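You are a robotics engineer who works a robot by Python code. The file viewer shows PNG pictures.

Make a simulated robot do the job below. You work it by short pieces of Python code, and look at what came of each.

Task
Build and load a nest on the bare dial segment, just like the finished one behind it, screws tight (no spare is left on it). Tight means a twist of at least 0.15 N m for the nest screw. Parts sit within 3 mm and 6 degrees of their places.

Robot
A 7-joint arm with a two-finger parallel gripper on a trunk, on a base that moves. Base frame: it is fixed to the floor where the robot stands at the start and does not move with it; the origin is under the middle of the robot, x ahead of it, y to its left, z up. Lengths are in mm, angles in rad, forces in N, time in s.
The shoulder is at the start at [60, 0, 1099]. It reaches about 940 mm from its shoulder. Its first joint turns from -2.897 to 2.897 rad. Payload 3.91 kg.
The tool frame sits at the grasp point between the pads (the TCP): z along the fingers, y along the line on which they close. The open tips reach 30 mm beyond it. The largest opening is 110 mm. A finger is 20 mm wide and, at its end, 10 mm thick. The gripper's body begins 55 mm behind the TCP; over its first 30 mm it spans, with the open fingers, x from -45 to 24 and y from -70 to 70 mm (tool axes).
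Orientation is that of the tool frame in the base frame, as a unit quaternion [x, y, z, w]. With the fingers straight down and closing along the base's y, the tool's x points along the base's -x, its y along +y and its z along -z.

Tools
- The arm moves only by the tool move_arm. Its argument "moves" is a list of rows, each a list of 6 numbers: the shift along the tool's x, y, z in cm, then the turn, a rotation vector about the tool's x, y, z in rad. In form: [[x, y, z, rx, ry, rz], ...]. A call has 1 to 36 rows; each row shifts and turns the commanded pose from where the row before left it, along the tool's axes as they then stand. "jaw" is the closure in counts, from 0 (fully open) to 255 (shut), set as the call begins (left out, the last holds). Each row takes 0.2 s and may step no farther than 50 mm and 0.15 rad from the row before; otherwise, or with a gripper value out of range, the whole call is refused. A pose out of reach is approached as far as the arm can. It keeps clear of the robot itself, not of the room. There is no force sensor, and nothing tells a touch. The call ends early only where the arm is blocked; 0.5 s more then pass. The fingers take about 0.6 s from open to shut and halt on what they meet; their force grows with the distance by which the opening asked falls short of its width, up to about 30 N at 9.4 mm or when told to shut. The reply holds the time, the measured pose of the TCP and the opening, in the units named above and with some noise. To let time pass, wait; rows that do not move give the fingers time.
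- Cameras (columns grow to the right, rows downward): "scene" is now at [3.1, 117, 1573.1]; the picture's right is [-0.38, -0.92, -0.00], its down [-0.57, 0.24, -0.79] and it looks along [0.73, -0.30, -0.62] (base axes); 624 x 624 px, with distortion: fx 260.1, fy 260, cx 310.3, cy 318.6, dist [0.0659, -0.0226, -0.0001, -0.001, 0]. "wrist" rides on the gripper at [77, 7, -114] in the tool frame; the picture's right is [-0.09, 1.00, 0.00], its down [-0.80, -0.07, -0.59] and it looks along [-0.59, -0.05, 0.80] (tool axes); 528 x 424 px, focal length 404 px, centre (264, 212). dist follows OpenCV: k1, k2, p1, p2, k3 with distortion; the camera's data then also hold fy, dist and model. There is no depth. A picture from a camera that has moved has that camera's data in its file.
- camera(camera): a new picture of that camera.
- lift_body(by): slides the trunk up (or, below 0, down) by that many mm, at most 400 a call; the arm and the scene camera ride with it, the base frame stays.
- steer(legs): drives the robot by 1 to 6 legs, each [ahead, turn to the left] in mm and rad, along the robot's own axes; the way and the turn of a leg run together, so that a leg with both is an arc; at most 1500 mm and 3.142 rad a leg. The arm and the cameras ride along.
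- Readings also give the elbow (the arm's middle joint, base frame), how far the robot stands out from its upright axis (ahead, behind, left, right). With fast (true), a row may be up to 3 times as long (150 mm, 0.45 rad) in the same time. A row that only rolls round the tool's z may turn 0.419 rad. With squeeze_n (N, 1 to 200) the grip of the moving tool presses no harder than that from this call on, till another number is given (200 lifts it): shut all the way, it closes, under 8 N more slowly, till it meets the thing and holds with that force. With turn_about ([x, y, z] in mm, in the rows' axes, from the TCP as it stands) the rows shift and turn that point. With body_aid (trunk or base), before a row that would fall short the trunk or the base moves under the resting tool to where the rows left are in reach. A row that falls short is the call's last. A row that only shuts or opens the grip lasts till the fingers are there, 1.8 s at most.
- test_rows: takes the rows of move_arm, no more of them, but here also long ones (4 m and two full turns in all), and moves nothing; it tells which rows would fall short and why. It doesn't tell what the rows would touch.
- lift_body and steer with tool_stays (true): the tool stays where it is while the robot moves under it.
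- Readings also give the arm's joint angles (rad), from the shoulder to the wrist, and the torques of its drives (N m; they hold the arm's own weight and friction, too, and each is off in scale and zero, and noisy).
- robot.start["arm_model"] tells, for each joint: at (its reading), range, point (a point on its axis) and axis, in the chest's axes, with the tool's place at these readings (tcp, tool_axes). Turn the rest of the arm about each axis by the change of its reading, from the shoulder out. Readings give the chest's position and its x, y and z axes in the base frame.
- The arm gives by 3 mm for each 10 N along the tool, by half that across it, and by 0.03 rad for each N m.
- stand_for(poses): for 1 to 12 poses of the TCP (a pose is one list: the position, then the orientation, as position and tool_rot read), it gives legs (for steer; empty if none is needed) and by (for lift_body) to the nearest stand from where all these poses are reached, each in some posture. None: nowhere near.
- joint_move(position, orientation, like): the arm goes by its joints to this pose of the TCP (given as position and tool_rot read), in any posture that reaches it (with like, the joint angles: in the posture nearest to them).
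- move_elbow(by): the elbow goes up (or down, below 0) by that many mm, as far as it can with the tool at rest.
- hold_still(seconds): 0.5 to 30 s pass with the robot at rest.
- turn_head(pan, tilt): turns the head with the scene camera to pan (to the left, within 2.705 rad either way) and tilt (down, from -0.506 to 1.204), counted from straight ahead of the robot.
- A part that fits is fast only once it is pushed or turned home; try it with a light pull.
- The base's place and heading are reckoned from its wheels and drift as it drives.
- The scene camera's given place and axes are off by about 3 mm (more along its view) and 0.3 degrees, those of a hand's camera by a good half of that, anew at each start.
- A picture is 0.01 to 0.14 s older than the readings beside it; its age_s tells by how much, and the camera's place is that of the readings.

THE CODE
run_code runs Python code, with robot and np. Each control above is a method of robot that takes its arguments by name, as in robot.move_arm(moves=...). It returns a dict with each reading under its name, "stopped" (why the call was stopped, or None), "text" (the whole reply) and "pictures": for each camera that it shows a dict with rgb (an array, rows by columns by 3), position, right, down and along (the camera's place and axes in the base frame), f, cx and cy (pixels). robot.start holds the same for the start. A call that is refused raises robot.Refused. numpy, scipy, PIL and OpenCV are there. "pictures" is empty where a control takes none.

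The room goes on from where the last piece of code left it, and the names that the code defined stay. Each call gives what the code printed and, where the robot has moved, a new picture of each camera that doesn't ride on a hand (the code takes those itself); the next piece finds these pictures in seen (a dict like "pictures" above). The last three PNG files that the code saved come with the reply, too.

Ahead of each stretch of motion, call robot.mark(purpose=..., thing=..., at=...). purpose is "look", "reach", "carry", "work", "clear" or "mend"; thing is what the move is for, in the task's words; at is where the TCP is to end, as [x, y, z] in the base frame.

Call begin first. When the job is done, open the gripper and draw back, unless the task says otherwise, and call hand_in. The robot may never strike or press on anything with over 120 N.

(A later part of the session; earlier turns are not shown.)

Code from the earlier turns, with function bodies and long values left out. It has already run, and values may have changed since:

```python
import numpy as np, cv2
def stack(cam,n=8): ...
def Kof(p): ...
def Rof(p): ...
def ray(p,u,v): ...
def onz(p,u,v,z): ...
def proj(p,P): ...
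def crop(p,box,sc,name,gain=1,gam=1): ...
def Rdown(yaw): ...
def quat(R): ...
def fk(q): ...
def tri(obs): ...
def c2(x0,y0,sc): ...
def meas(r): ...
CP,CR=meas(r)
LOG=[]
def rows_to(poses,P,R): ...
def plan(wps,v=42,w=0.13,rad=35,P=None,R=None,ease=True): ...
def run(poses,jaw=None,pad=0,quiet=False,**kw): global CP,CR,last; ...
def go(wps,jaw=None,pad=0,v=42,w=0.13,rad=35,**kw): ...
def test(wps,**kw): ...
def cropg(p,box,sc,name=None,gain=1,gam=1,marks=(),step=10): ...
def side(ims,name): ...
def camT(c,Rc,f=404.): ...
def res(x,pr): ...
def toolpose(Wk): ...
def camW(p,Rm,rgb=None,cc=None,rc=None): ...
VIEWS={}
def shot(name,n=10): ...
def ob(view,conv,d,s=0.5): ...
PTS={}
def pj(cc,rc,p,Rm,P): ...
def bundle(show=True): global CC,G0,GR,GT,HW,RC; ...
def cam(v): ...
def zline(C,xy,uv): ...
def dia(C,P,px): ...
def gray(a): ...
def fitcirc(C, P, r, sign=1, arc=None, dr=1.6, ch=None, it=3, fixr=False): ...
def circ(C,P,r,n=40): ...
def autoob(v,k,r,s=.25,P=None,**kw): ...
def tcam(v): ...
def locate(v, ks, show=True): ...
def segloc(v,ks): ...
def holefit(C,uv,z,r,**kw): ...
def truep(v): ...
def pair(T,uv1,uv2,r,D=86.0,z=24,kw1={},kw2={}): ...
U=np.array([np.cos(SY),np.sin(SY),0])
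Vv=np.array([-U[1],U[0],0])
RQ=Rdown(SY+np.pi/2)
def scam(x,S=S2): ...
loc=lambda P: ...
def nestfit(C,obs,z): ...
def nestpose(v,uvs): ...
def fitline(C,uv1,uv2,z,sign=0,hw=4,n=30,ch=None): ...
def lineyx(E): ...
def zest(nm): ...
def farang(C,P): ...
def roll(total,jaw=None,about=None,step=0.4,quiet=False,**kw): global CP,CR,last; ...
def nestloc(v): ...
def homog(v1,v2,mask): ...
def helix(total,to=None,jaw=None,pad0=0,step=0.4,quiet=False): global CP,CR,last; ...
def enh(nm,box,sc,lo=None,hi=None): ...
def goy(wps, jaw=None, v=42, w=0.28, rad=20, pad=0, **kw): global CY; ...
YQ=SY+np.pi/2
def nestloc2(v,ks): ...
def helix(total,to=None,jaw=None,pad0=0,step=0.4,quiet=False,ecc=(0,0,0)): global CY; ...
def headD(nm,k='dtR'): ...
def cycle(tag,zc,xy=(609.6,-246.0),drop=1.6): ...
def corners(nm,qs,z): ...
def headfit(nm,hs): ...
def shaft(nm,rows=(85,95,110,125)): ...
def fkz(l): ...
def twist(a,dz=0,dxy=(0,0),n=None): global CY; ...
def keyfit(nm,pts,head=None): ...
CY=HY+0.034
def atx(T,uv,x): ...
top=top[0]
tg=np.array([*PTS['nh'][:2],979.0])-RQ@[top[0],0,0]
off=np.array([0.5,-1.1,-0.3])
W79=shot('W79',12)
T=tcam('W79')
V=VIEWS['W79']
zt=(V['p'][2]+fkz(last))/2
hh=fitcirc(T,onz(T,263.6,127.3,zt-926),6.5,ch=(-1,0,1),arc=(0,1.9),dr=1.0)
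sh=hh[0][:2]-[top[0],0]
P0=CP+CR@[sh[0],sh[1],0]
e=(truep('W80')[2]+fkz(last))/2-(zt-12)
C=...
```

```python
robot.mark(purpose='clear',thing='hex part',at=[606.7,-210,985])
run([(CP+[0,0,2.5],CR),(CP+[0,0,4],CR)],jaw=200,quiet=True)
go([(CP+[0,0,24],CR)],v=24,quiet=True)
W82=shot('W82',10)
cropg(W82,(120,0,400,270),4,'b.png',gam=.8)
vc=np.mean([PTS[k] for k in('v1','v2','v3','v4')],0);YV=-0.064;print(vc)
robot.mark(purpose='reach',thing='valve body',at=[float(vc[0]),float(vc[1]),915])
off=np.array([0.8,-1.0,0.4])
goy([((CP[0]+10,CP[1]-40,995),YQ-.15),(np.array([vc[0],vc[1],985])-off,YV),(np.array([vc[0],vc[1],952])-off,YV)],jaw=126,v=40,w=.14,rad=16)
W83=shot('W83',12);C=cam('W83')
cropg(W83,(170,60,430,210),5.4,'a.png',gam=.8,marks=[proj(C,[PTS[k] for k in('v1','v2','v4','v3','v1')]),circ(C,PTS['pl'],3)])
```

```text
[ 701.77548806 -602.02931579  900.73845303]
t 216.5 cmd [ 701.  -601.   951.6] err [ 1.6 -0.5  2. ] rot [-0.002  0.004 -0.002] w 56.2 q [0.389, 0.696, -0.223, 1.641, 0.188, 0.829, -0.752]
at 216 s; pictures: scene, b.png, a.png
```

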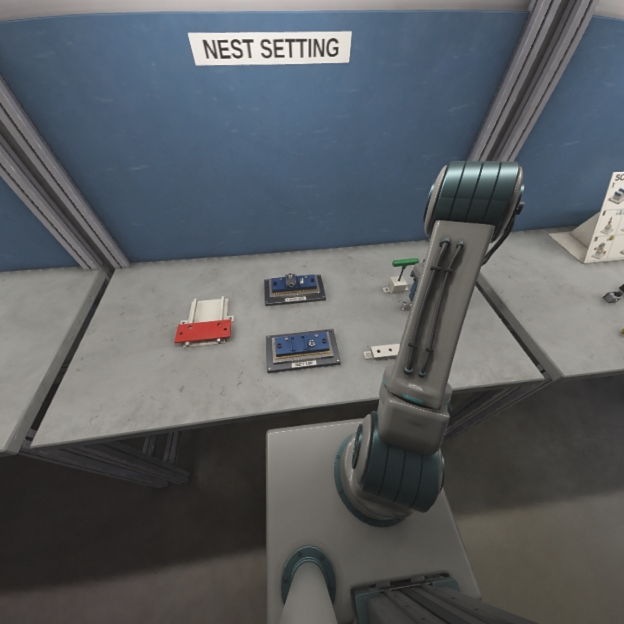

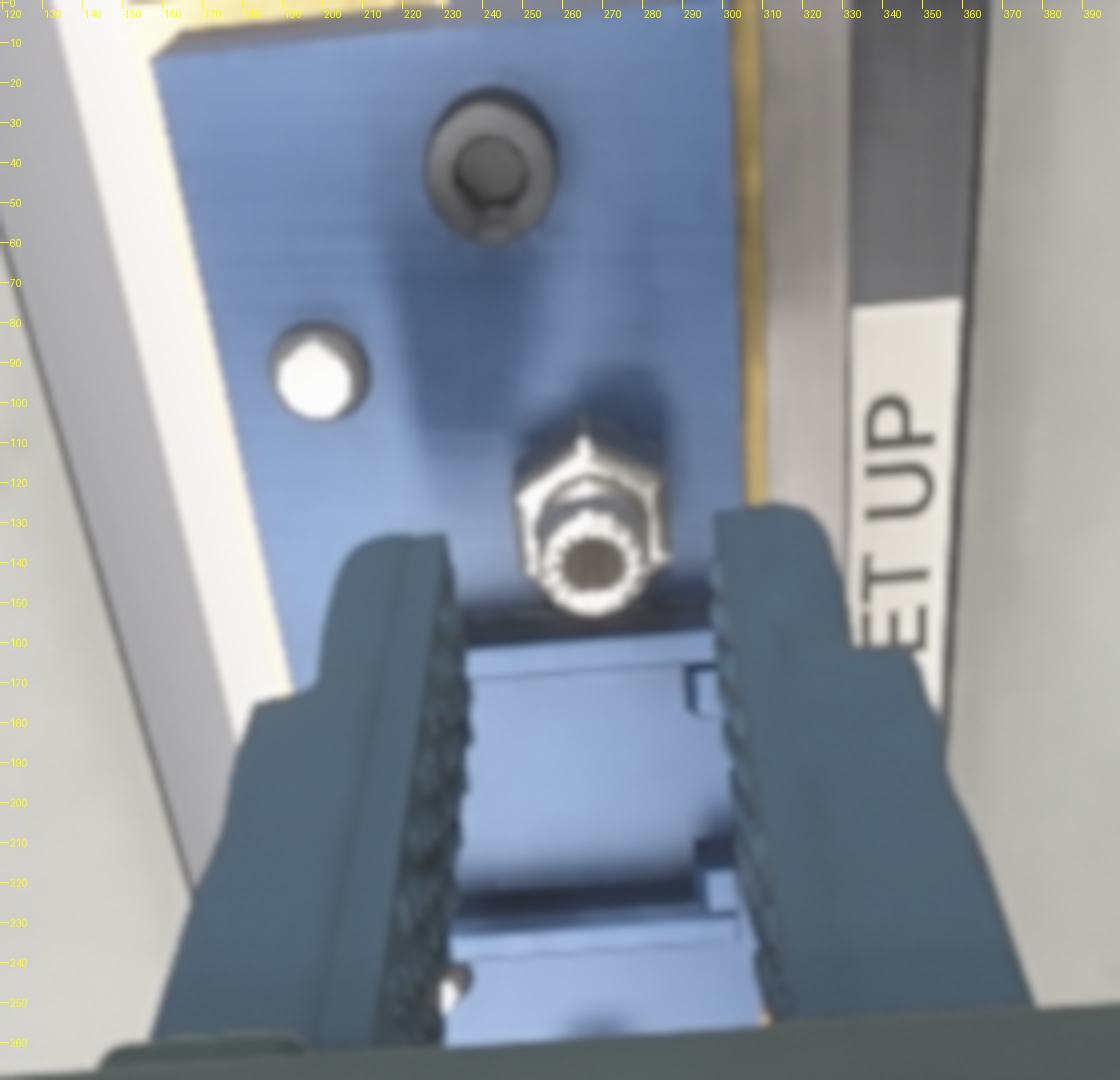

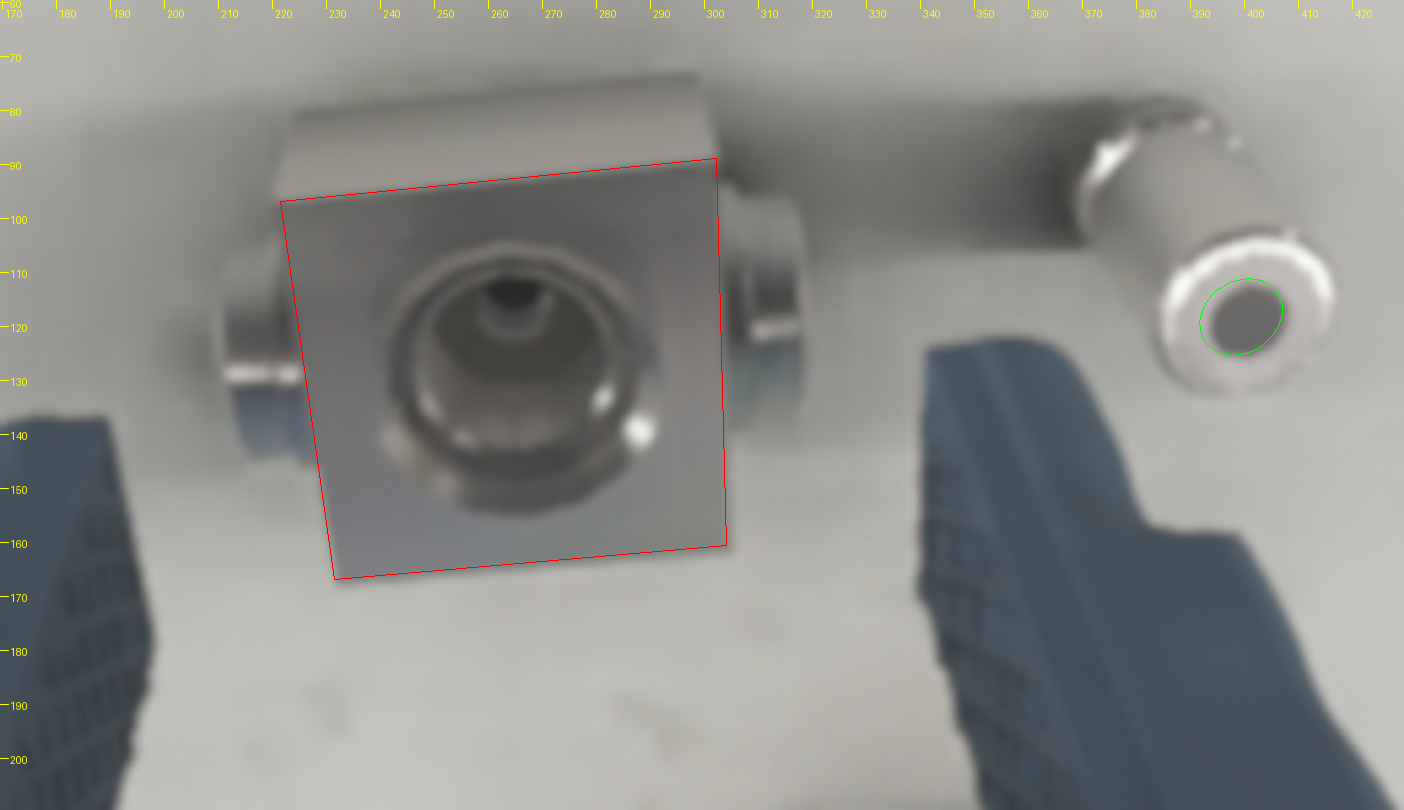

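```python
w83=c2(170,60,5.4);T=tcam('W83');zt=(truep('W83')[2]+fkz(last))/2
q=[onz(T,*w83(*x),zt-900.9) for x in[(273,204),(719,157),(336,584),(731,550)]];cb=np.mean(q,0);print(zt,np.round(q,1),cb)
d=(q[1]-q[0])+(q[3]-q[2]);ang=-np.arctan2(d[0],d[1]);print('turn',ang)
print('ports',onz(T,210.2,125,zt-893).round(1),onz(T,318.5,120,zt-893).round(1))
PL=onz(cam('W83'),400.7,119,912.0);print('cylinder',PL)
CY-=ang;RV=Rdown(CY)
go([(CP+CR@[cb[0],cb[1],12],RV),(CP+CR@[cb[0],cb[1],zt-915.3],RV)],v=18,rad=6)
W84=shot('W84',8);T=tcam('W84');zt=(truep('W84')[2]+fkz(last))/2;print(zt)
sq=lambda c,z,h=16.9:np.array([[c[0]+a*h,c[1]+b*h,z] for a,b in((1,1),(1,-1),(-1,-1),(-1,1),(1,1))])
cropg(W84,(170,90,430,240),5.4,'a.png',gam=.8,marks=[proj(T,sq((0,0),zt-900.9))])
```

```text
952.2701521085046 [[ 16.  -17.8  51.4]
 [ 16.6  16.5  51.4]
 [-17.7 -17.6  51.4]
 [-17.5  16.4  51.4]] [-0.63482666 -0.62002676 51.37015211]
turn -0.012152020947143943
ports [  0.8 -25.4  59.3] [-1.3 23.7 59.3]
cylinder [ 700.08622438 -546.67877821  912.        ]
t 217.7 cmd [ 701.6 -601.7  914.6] err [-0.1 -0.1  2.2] rot [-0.004  0.004  0.002] w 56.2 q [0.403, 0.757, -0.204, 1.649, 0.197, 0.757, -0.771]  
915.9131972470111
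at 218 s; pictures: scene, a.png
```

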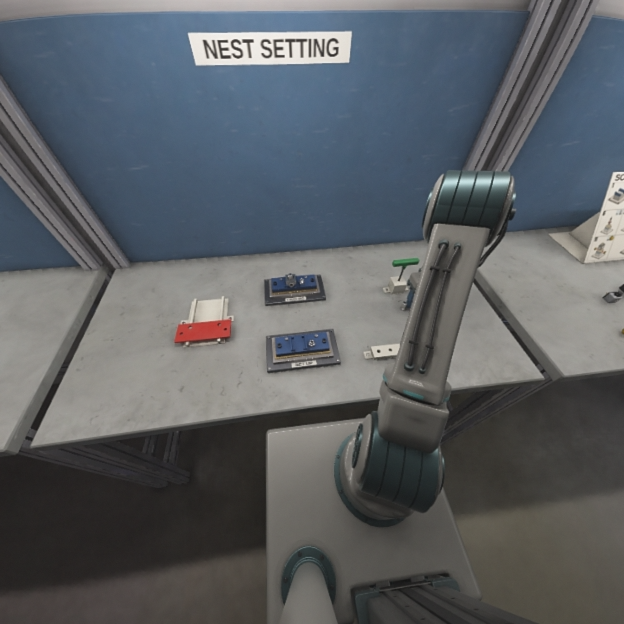

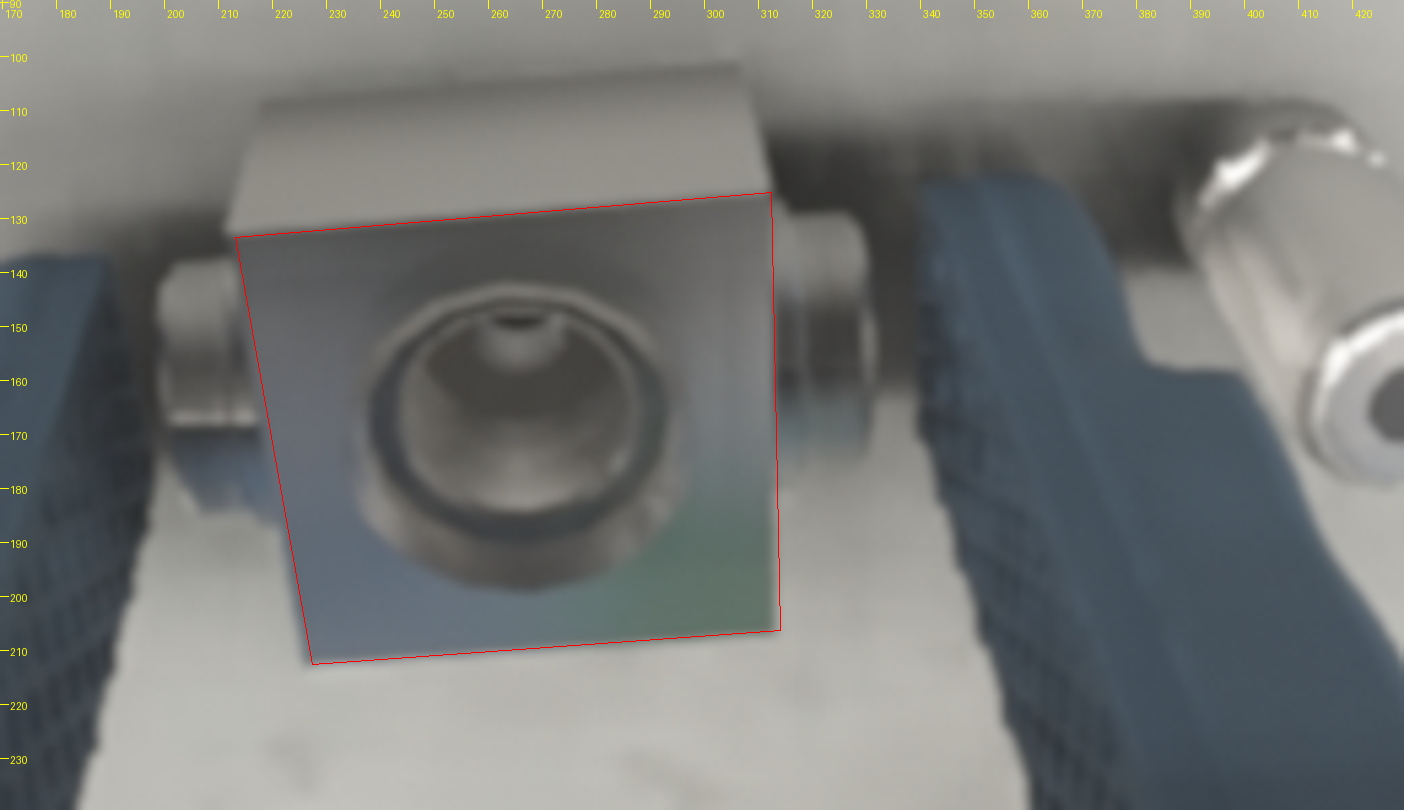

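```python
run([(CP+CR@[0,-0.3,0],CR)],jaw=255,pad=1)
pk=np.array([618.85,-173.7,0]);off=np.array([0.0,-1.2,-0.6])
robot.mark(purpose='carry',thing='valve body',at=[618.85,-173.7,973])
go([(CP+[0,0,40],CR)],v=24)
W85=shot('W85',8)
cropg(W85,(170,90,430,240),5.4,'b.png',gam=.8,marks=[proj(T,sq((0,0),15))])
if last['width']>30:
    goy([((CP[0]-12,CP[1]+50,995),CY+.15),(pk+[0,0,995]-off,YQ),(pk+[0,0,973]-off,YQ)],v=40,w=.14,rad=14)
    W86=shot('W86',12);C=cam('W86');T=tcam('W86')
    NP=lambda u,v,z:np.array([*(pk+(u+18.8)*U+(v-54.4)*Vv)[:2],z])
    cropg(W86,(140,0,400,270),4,'a.png',gam=.8,marks=[proj(T,sq((0,0),15)),proj(C,[NP(3.8,31.4,932.5),NP(-41.7,31.4,932.5),NP(-41.7,35.4,932.5),NP(3.8,35.4,932.5),NP(3.8,31.4,932.5)]),circ(C,PTS['dtR'],3.6),circ(C,[606.65,-210,943.3],3.2)])
```

```text
t 218.4 cmd [ 701.6 -602.   914.6] err [-0.3  0.1  1.8] rot [-0.004  0.004  0.002] w 47.1 q [0.403, 0.757, -0.204, 1.649, 0.197, 0.756, -0.773]  
t 219.4 cmd [ 701.6 -602.   954.6] err [ 1.4 -0.3  0.1] rot [-0.004  0.004  0.002] w 47.1 q [0.394, 0.693, -0.216, 1.635, 0.18, 0.834, -0.759]  
t 222.5 cmd [ 618.8 -172.5  973.6] err [-2.5 -0.4  0.5] rot [-0.003 -0.003  0.005] w 47.1 q [-0.14, 0.279, 0.257, 2.313, -0.138, 0.564, -1.089]
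at 222 s; pictures: scene, b.png, a.png
```

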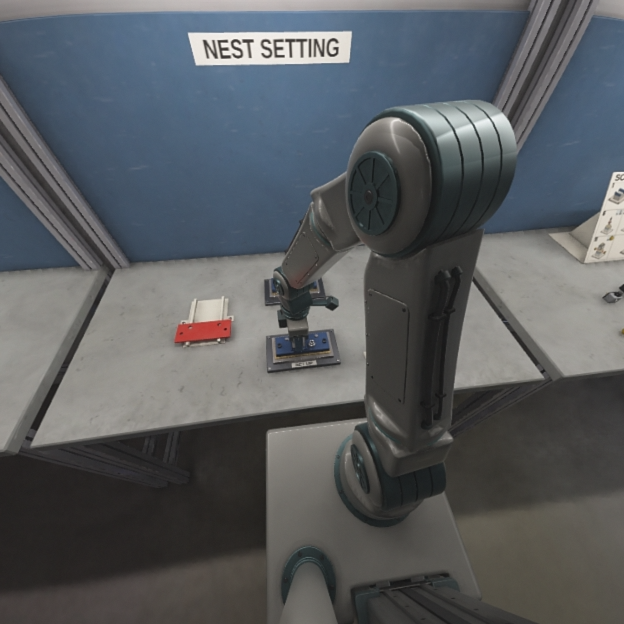

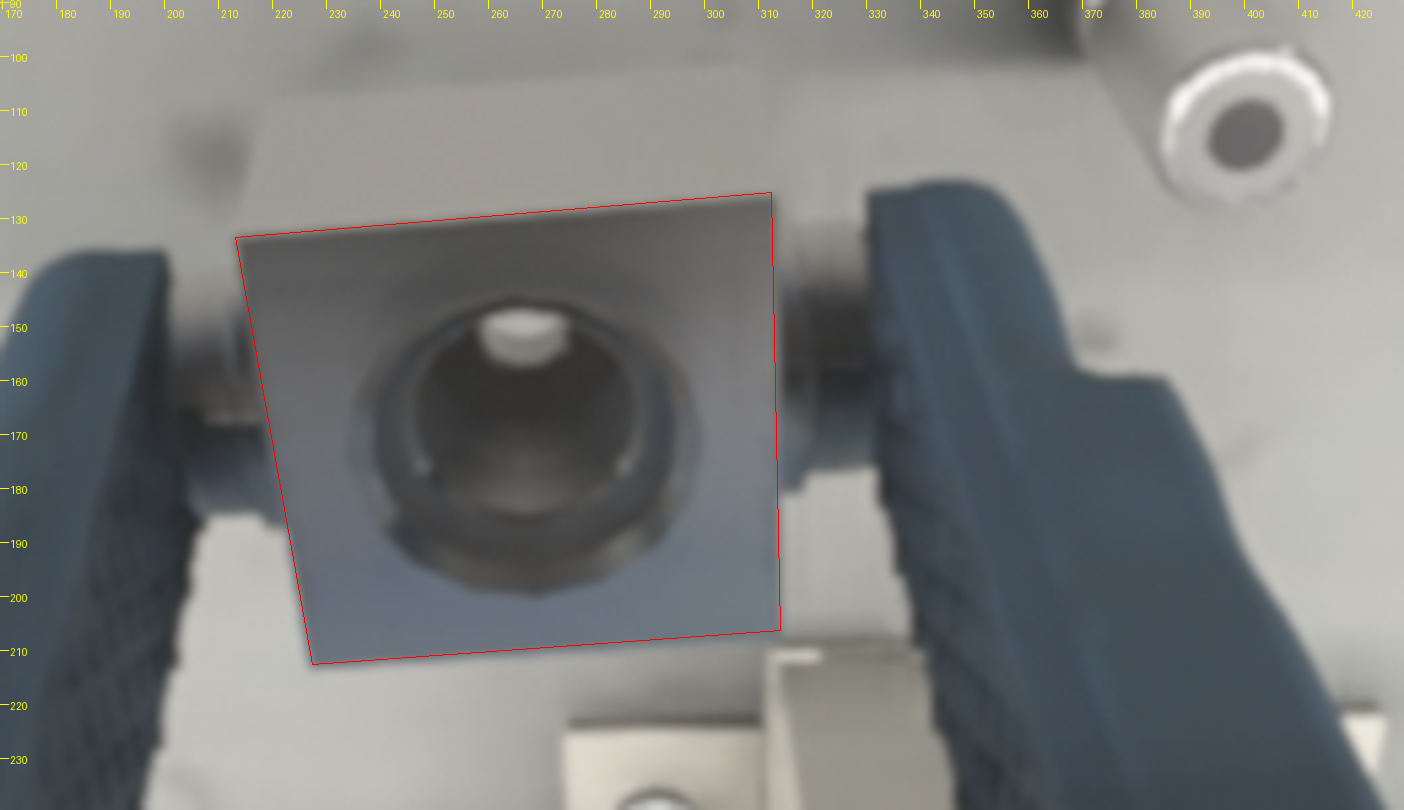

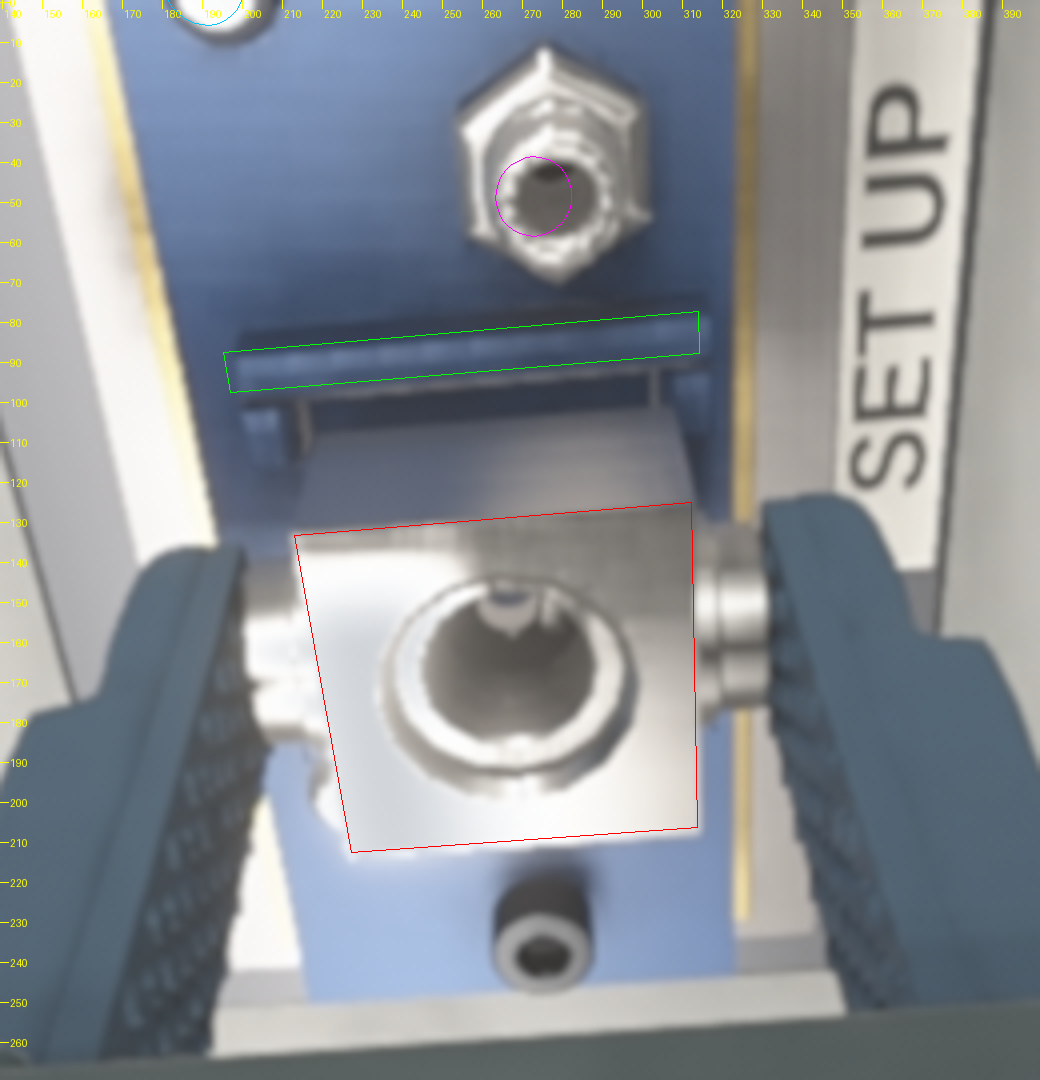

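```python
zt=(truep('W86')[2]+fkz(last))/2;print(zt,truep('W86'))
hx=fitcirc(T,onz(T,277,49,zt-943.3),3.3,dr=1)[0];print('hex',hx,'-> pocket',hx[:2]+[-37.45,-8.14])
sl_=fitcirc(T,onz(T,275.3,237.5,zt-933),6.3,sign=-1,arc=(0,1.2),dr=1.3)[0];print('screw',sl_,'-> pocket',sl_[:2]+[53.6,-2.2])
print('wall',[onz(T,*x,zt-932.5).round(1) for x in[(197,88),(316.5,78),(198.3,97.7),(317,88.5)]])
cropg(W86,(185,65,330,125),9.5,'a.png',gam=.55,gain=1.5)
```

```text
973.3108889886234 [ 616.1848097  -171.99524841  973.49596167]
hex [38.49308032  7.27092235 30.01088899] -> pocket [ 1.04308032 -0.86907765]
screw [-52.1367984   -0.18188652  40.31088899] -> pocket [ 1.4632016  -2.38188652]
wall [array([ 24.3, -24.5,  40.8]), array([24. , 21.1, 40.8]), array([ 20.5, -24.7,  40.8]), array([19.9, 21.3, 40.8])]
at 222 s; pictures: a.png
```

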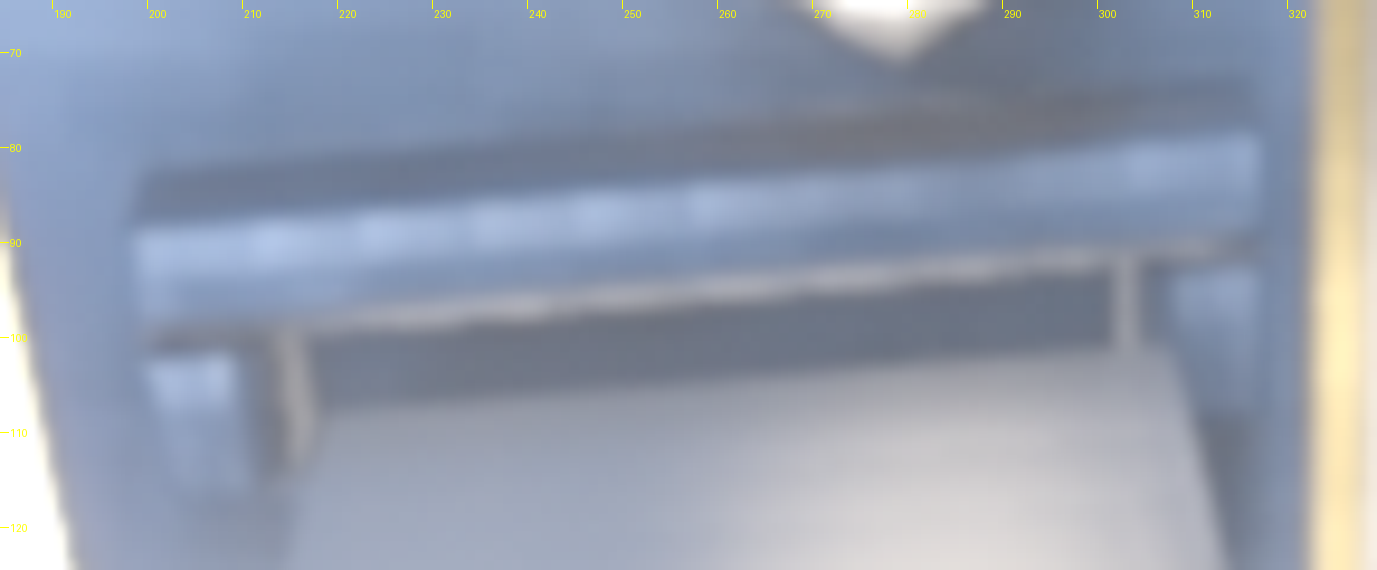

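```python
robot.mark(purpose='carry',thing='valve body into the pocket',at=[618.6,-173.5,962])
P0=CP+CR@[1.2,-1.35,0];CY-=0.008;R1=Rdown(CY)
run([(P0+[0,0,-z],R1) for z in(0.5,3.5,7,10,12,13.3)]);print(fkz(last),last['joint torques'],LOG[-2][2]['joint torques'])
W87=shot('W87',10);print(truep('W87'))
cropg(W87,(140,0,400,270),4,'a.png',gam=.8,marks=[proj(T,sq((0,0),15))])
```

```text
t 223.8 cmd [ 620.1 -173.8  960.3] err [-1.1  0.7  2.2] rot [-0.004 -0.001  0.005] w 47.1 q [-0.147, 0.311, 0.244, 2.316, -0.155, 0.527, -1.07]  
961.0776340775951 [1.08, -12.14, 0.71, -3.69, -0.01, 0.08, -0.01] [0.61, -13.0, 1.56, -4.93, 0.14, 0.02, -0.04]
[ 618.41424973 -172.58424566  961.65615063]
at 224 s; pictures: scene, a.png
```

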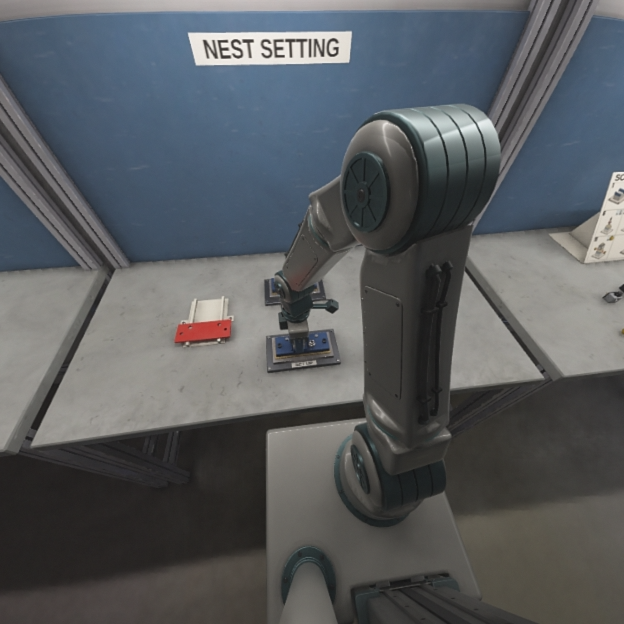

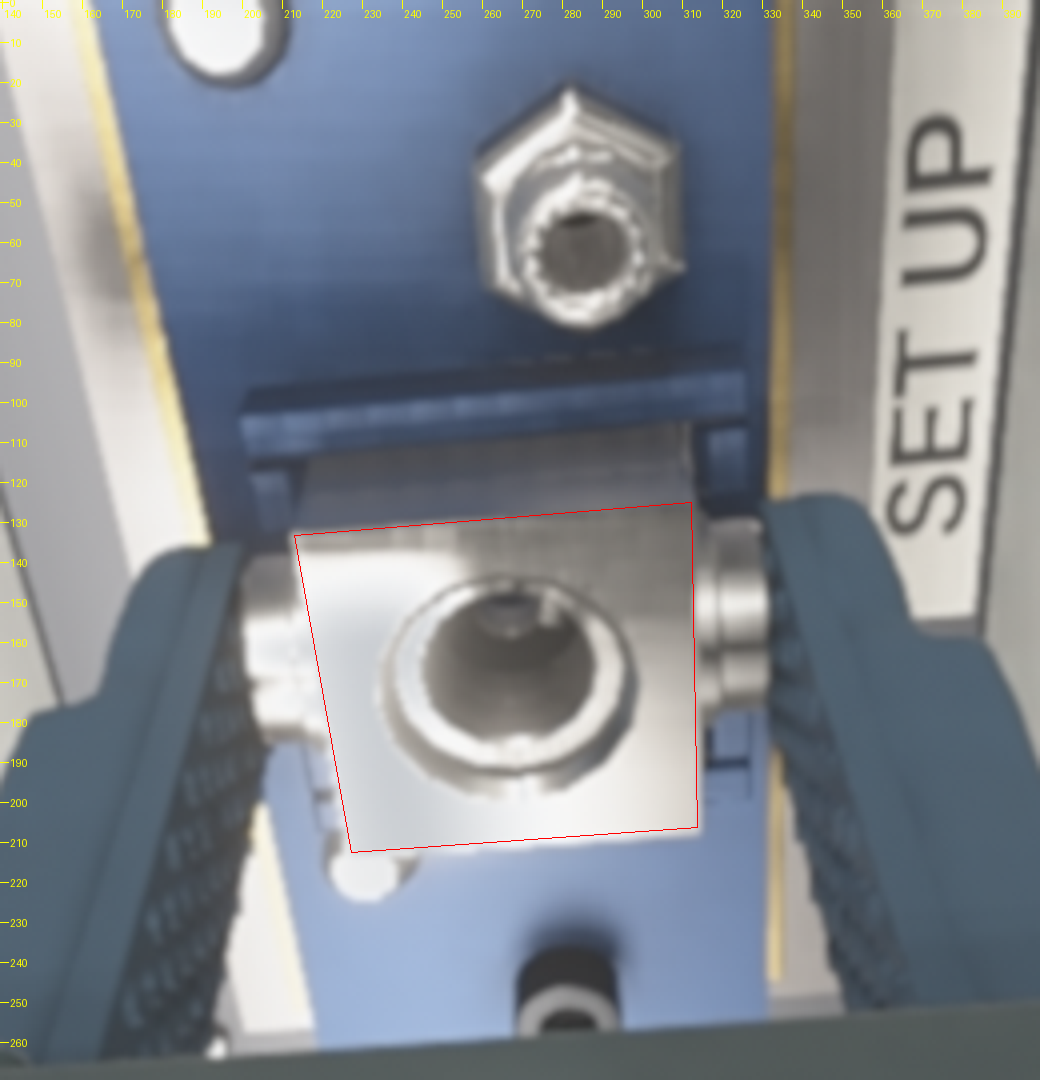

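```python
robot.mark(purpose='clear',thing='valve body',at=[618.6,-173.5,995])
run([(CP+[0,0,.5],CR),(CP+[0,0,1.5],CR)],jaw=122,quiet=True)
go([(CP+[0,0,34],CR)],v=26,quiet=True)
W88=shot('W88',10)
cropg(W88,(140,0,400,270),4,'b.png',gam=.8)
robot.mark(purpose='reach',thing='small cylinder',at=[700,-547,931])
off=np.array([0.3,-1.0,0.6]);pl=np.array([699.9,-546.9,0])
goy([((CP[0]+8,CP[1]-40,1000),YQ),(pl+[0,0,985]-off,YQ),(pl+[0,0,956]-off,YQ)],jaw=185,v=42,w=.14,rad=16)
W89=shot('W89',12);C=cam('W89');T=tcam('W89');zt=(truep('W89')[2]+fkz(last))/2
pt=fitcirc(T,[0,0,zt-912],3.0,dr=1.8);print(zt,pt)
cropg(W89,(210,70,320,180),9,'a.png',gam=.8,marks=[circ(T,pt[0],pt[1]),circ(T,pt[0],7.3),circ(T,pt[0]+[0,0,32],7.3)])
```

```text
t 228.5 cmd [ 699.6 -545.9  955.4] err [1.4 0.  1.8] rot [-0.004 -0.001  0.005] w 30.4 q [0.522, 0.607, 0.075, 1.777, -0.066, 0.757, -2.005]  
957.0330895616091 (array([ 0.80392095,  0.40948488, 45.03308956]), np.float64(2.56576441714373), np.float64(0.056740391809829566))
at 228 s; pictures: scene, b.png, a.png
```

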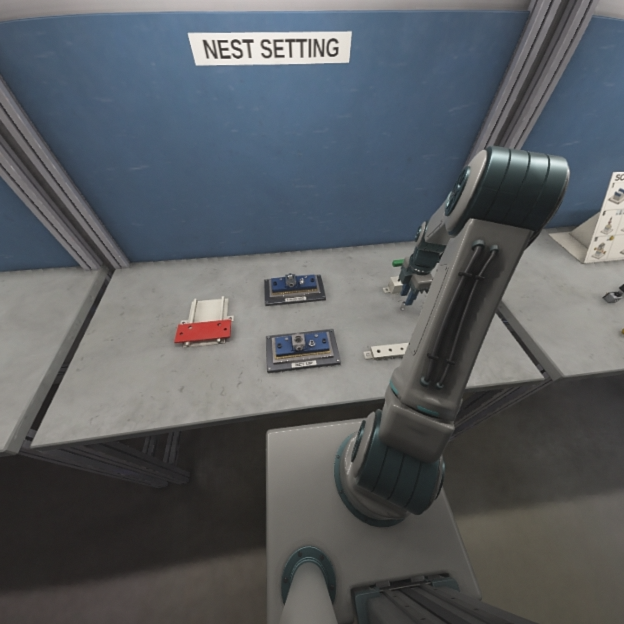

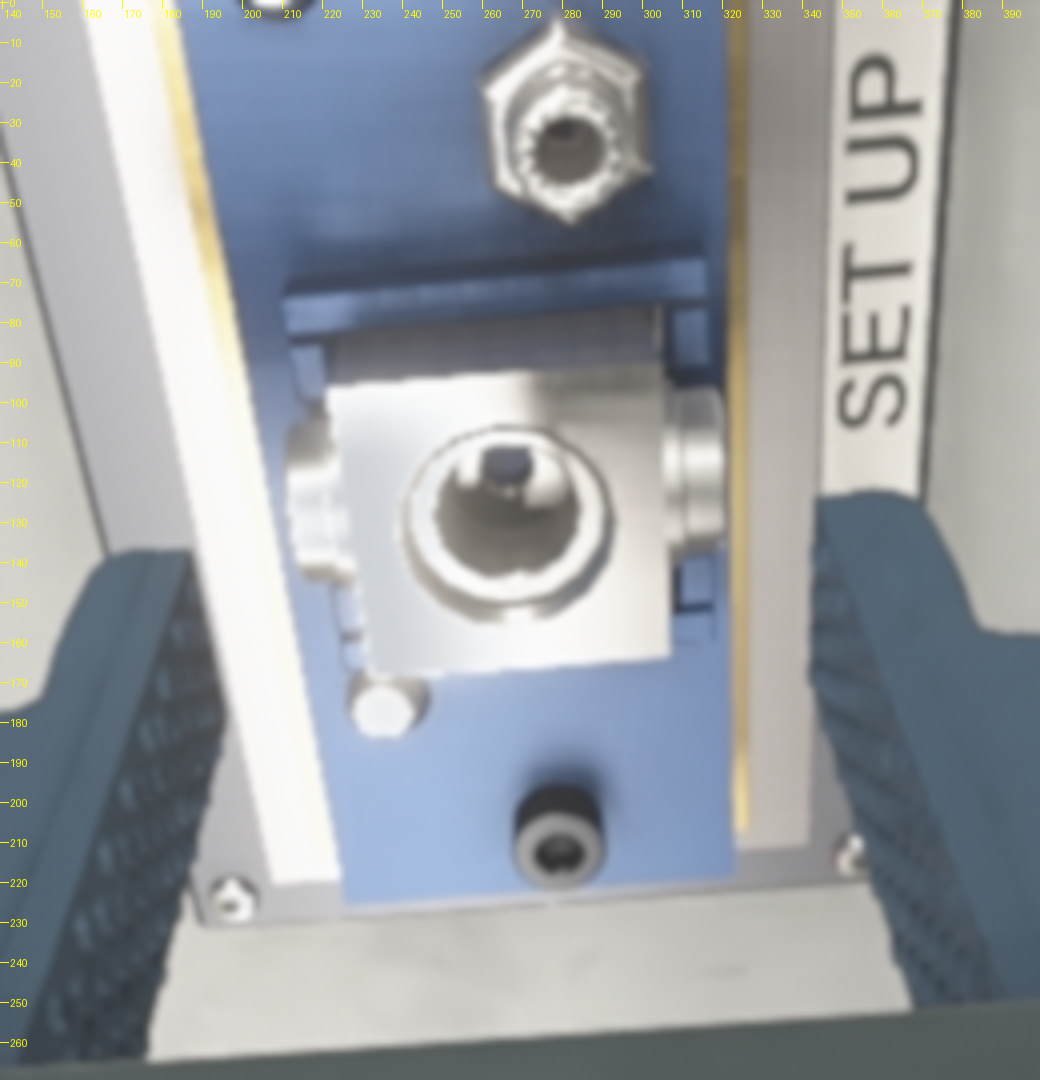

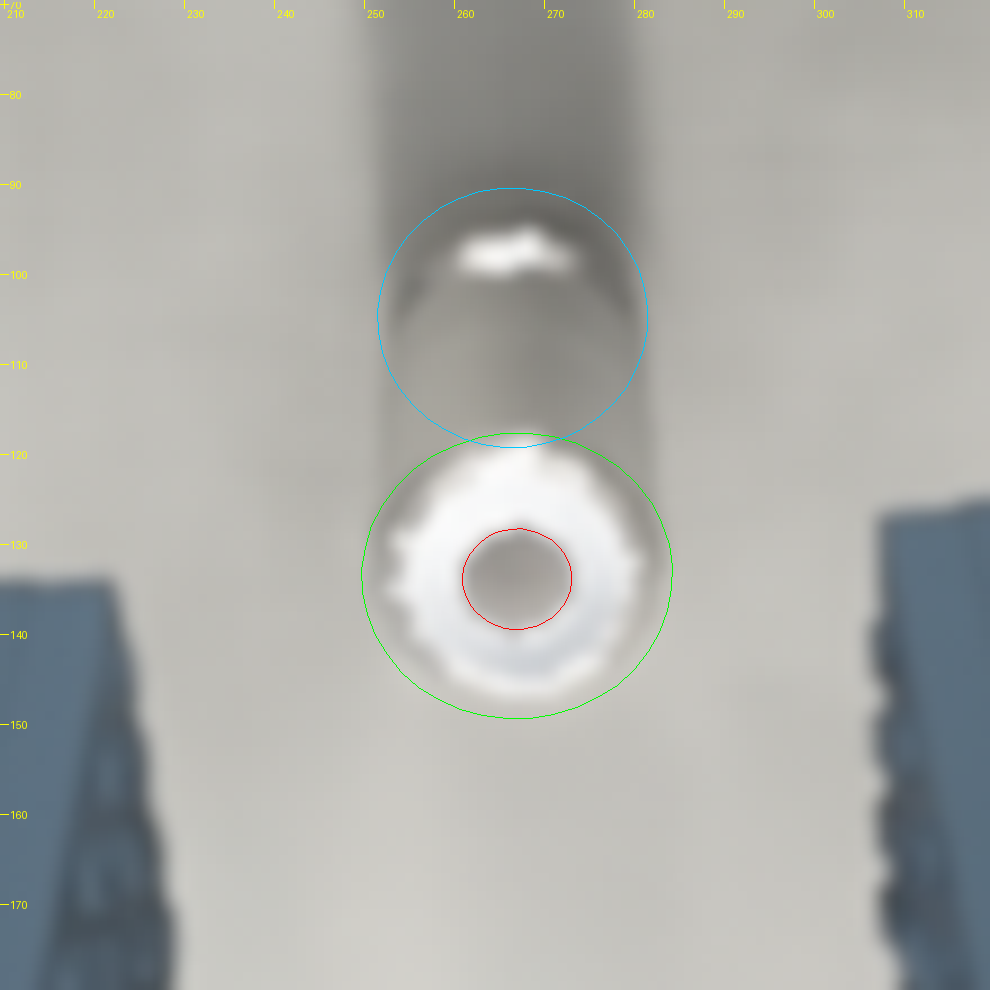

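```python
T8=tcam('W88');z8=(VIEWS['W88']['pp'][2]+VIEWS['W88']['pr'][2]+2*(VIEWS['W88']['pf'][2]+1))/4
w88=c2(140,0,4)
bq=[onz(T8,*w88(*x),z8-947) for x in[(328,385),(663,362),(369,679),(672,657)]];bc=np.mean(bq,0);print(z8,np.round(bq,1),bc)
bo=fitcirc(T8,onz(T8,266.5,126,z8-943),7.6,dr=1.2);print(bo,VIEWS['W88']['cp'])
BORECMD=VIEWS['W88']['cp']+VIEWS['W88']['cr']@[bc[0],bc[1],0];print(BORECMD)
go([(CP+CR@[pt[0][0],pt[0][1],zt-932],CR)],v=16)
W90=shot('W90',6);T=tcam('W90');zt=(truep('W90')[2]+fkz(last))/2
pt=fitcirc(T,[0,0,zt-912],2.6,dr=1.3);print(zt,pt);pt=pt[0]
run([(CP+CR@[0,pt[1],0],CR)],jaw=255,pad=1)
robot.mark(purpose='carry',thing='small cylinder',at=[618.6,-173.5,1003])
go([(CP+[0,0,36],CR)],v=24)
W91=shot('W91',10)
if last['width']>8:
    tg=np.array([BORECMD[0],BORECMD[1],1004.5])-RQ@[pt[0],0,0]
    goy([((CP[0]-10,CP[1]+45,1015),YQ),(tg+[0,0,12],YQ),(tg,YQ)],v=40,w=.14,rad=14)
    W92=shot('W92',12)
    side([cropg(VIEWS[n],(215,80,315,200),7,gam=.8,marks=[circ(T,pt,2.6),circ(T,pt+[0,0,31.5],6)]) for n in('W91','W92')],'a.png')
```

```text
996.2903846685883 [[ 17.4 -16.8  49.3]
 [ 16.7  17.4  49.3]
 [-17.4 -17.4  49.3]
 [-17.6  17.4  49.3]] [-0.24104834  0.15221481 49.29038467]
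(array([-0.29073305,  0.15463667, 53.29038467]), np.float64(7.954565744122409), np.float64(0.06867536866829083)) [ 620.06010677 -173.84094802  995.8       ]
[ 619.93732819 -173.58365622  995.8       ]
t 229.6 cmd [ 699.1 -546.7  930.4] err [ 1.1 -1.   2.2] rot [-0.004 -0.001  0.005] w 30.4 q [0.524, 0.651, 0.073, 1.787, -0.073, 0.703, -2.002]  
932.0301903544827 (array([-0.30153399, -0.14194422, 20.03019035]), np.float64(2.6247527138726907), np.float64(0.038460857929555115))
t 230.3 cmd [ 699.2 -546.7  930.4] err [ 1.2 -1.2  1.9] rot [-0.004 -0.001  0.005] w 12.5 q [0.524, 0.653, 0.073, 1.785, -0.073, 0.703, -2.002]  
t 231.4 cmd [ 699.2 -546.7  966.4] err [ 0.2 -0.7  0.7] rot [-0.004 -0.001  0.005] w 12.5 q [0.531, 0.59, 0.082, 1.773, -0.07, 0.778, -2.005]  
t 234.2 cmd [ 619.9 -173.9 1004.5] err [-1.3  0.2  0.3] rot [-0.004 -0.001  0.005] w 12.5 q [-0.079, 0.209, 0.311, 2.286, -0.11, 0.658, -1.122]
at 234 s; pictures: scene, a.png
```

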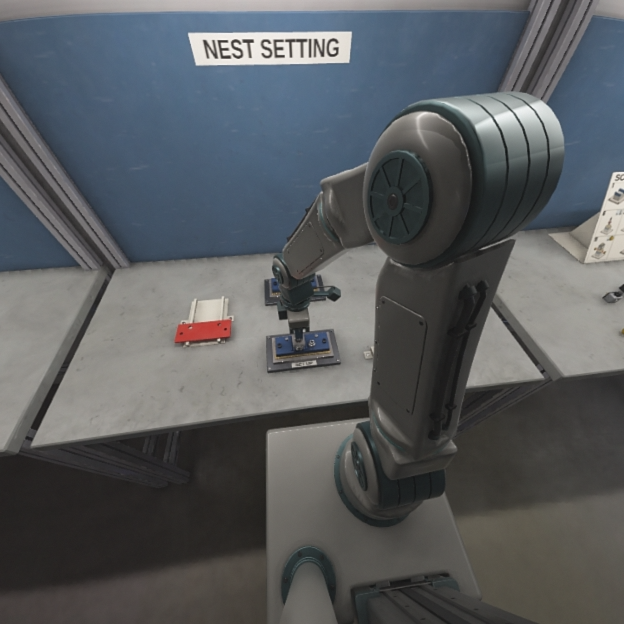

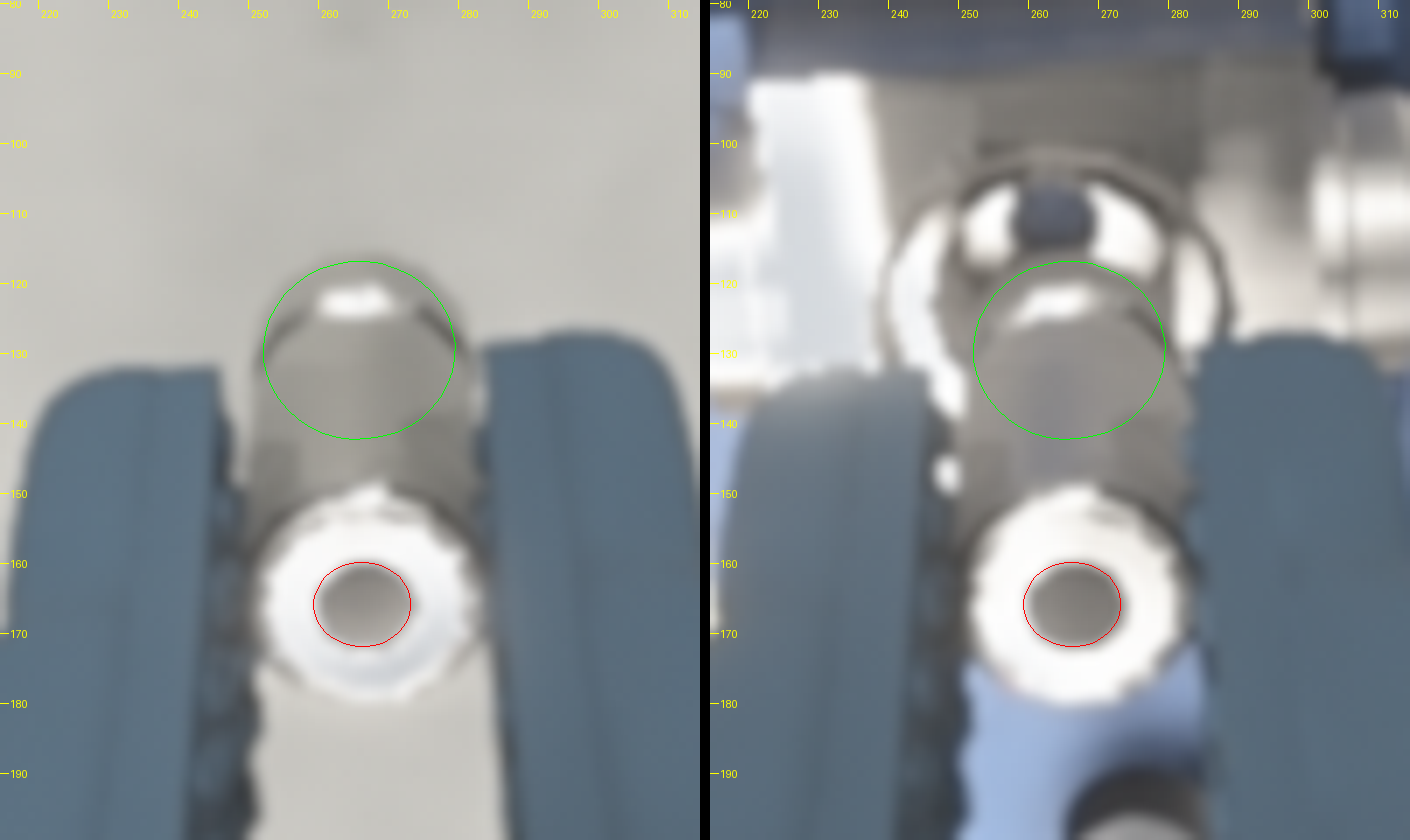

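```python
zt=(truep('W92')[2]+fkz(last))/2
b9=fitcirc(T,onz(T,263.8,120.5,zt-943),7.95,arc=(0,1.7),dr=1.0,fixr=True,sign=1);print(zt,b9)
hx9=fitcirc(T,onz(T,277,32,zt-943.3),3.3,dr=1.6)[0];hx8=fitcirc(T8,onz(T8,281.5,36.5,z8-943.3),3.3,dr=1.2)[0];print(hx9,hx8,'bore from hex',hx9[:2]-hx8[:2]+bc[:2])
sh=(hx9[:2]-hx8[:2]+bc[:2])-[pt[0],0];print(sh)
assert np.abs(sh).max()<2.5
robot.mark(purpose='carry',thing='small cylinder into the valve body',at=[618.6,-173.5,982.5])
P0=CP+CR@[sh[0],sh[1],0]
run([(P0+[0,0,-z],CR) for z in(0.5,5,10,14)])
W93=shot('W93',4);e=(truep('W93')[2]+fkz(last))/2-(zt-14);print('held up by',e,last['joint torques'],LOG[-2][2]['joint torques'])
if e<1.5:
    run([(P0+[0,0,-z],CR) for z in(18,21.5,zt-980.3)]);print(fkz(last),last['joint torques'])
    W94=shot('W94',10);print(truep('W94'))
    cropg(W94,(170,20,370,220),5,'a.png',gam=.8,marks=[circ(T,pt,2.6)])
```

```text
1004.4913123176718 (array([ 0.5589506 ,  0.10646849, 61.49131232]), 7.95, np.float64(0.20153148180511266))
[37.6288247   6.27466377 61.19131232] [36.74798711  9.14481178 52.99038467] bore from hex [ 0.63978925 -2.7179332 ]
[ 0.94132324 -2.7179332 ]
Traceback (most recent call last):
  File "code109", line 6, in <module>
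    assert np.abs(sh).max()<2.5
           ^^^^^^^^^^^^^^^^^^^^
AssertionError
at 234 s; pictures: none, as the robot has not moved
```

```python
import inspect
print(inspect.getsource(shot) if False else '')
shot('W93',6)
print(CP, truep('W93'), fkz(last))
pic=VIEWS['W93']
print(type(pic), pic.keys() if hasattr(pic,'keys') else None)
from PIL import Image
Image.fromarray(np.clip(pic['rgb'],0,255).astype(np.uint8)).resize((1056,848),Image.LANCZOS).save('a.png')
```

```text
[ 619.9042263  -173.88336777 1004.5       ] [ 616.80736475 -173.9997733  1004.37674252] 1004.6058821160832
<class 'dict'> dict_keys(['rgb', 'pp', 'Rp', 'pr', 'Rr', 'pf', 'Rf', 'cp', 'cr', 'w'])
at 234 s; pictures: a.png
```

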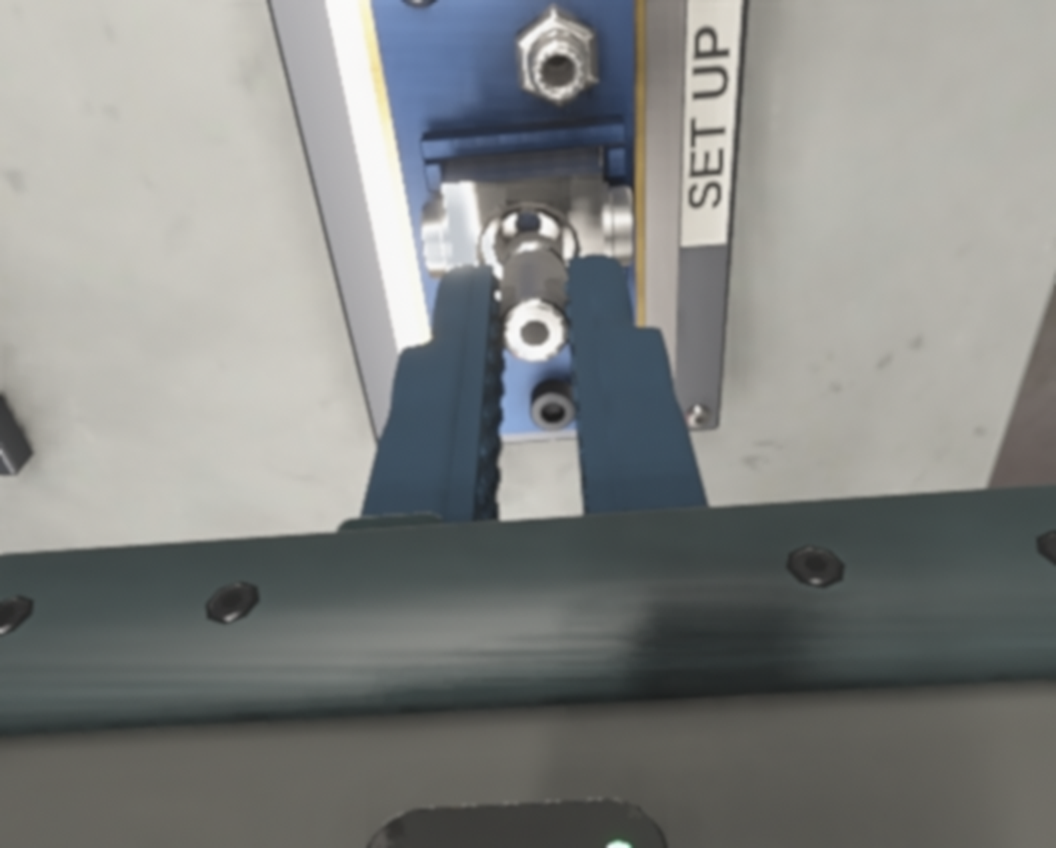

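```python
print(pt)
tc=tcam('W93')
print(tc.keys() if hasattr(tc,'keys') else tc)
```

```text
[-0.30153399 -0.14194422 20.03019035]
dict_keys(['position', 'right', 'down', 'along', 'f', 'cx', 'cy', 'rgb'])
at 234 s; pictures: none, as the robot has not moved
```

```python
C=tcam('W93')
th=np.linspace(0,2*np.pi,60)
def ci(c,r): return proj(C,np.stack([c[0]+r*np.cos(th),c[1]+r*np.sin(th),np.full_like(th,c[2])],1))
a=cropg(C,(215,80,315,190),9,None,gam=1.3)
b=cropg(C,(215,80,315,190),9,None,gam=1.3,marks=[ci([pt[0],pt[1],52],6.75),ci([pt[0],pt[1],57.5],7.95),ci([pt[0],pt[1],20],6.75),ci([pt[0],pt[1],57.5],11.5)])
im=Image.new('RGB',(a.width*2,a.height)); im.paste(a,(0,0)); im.paste(b,(a.width,0)); im.save('a.png')
```

```text
at 234 s; pictures: a.png
```

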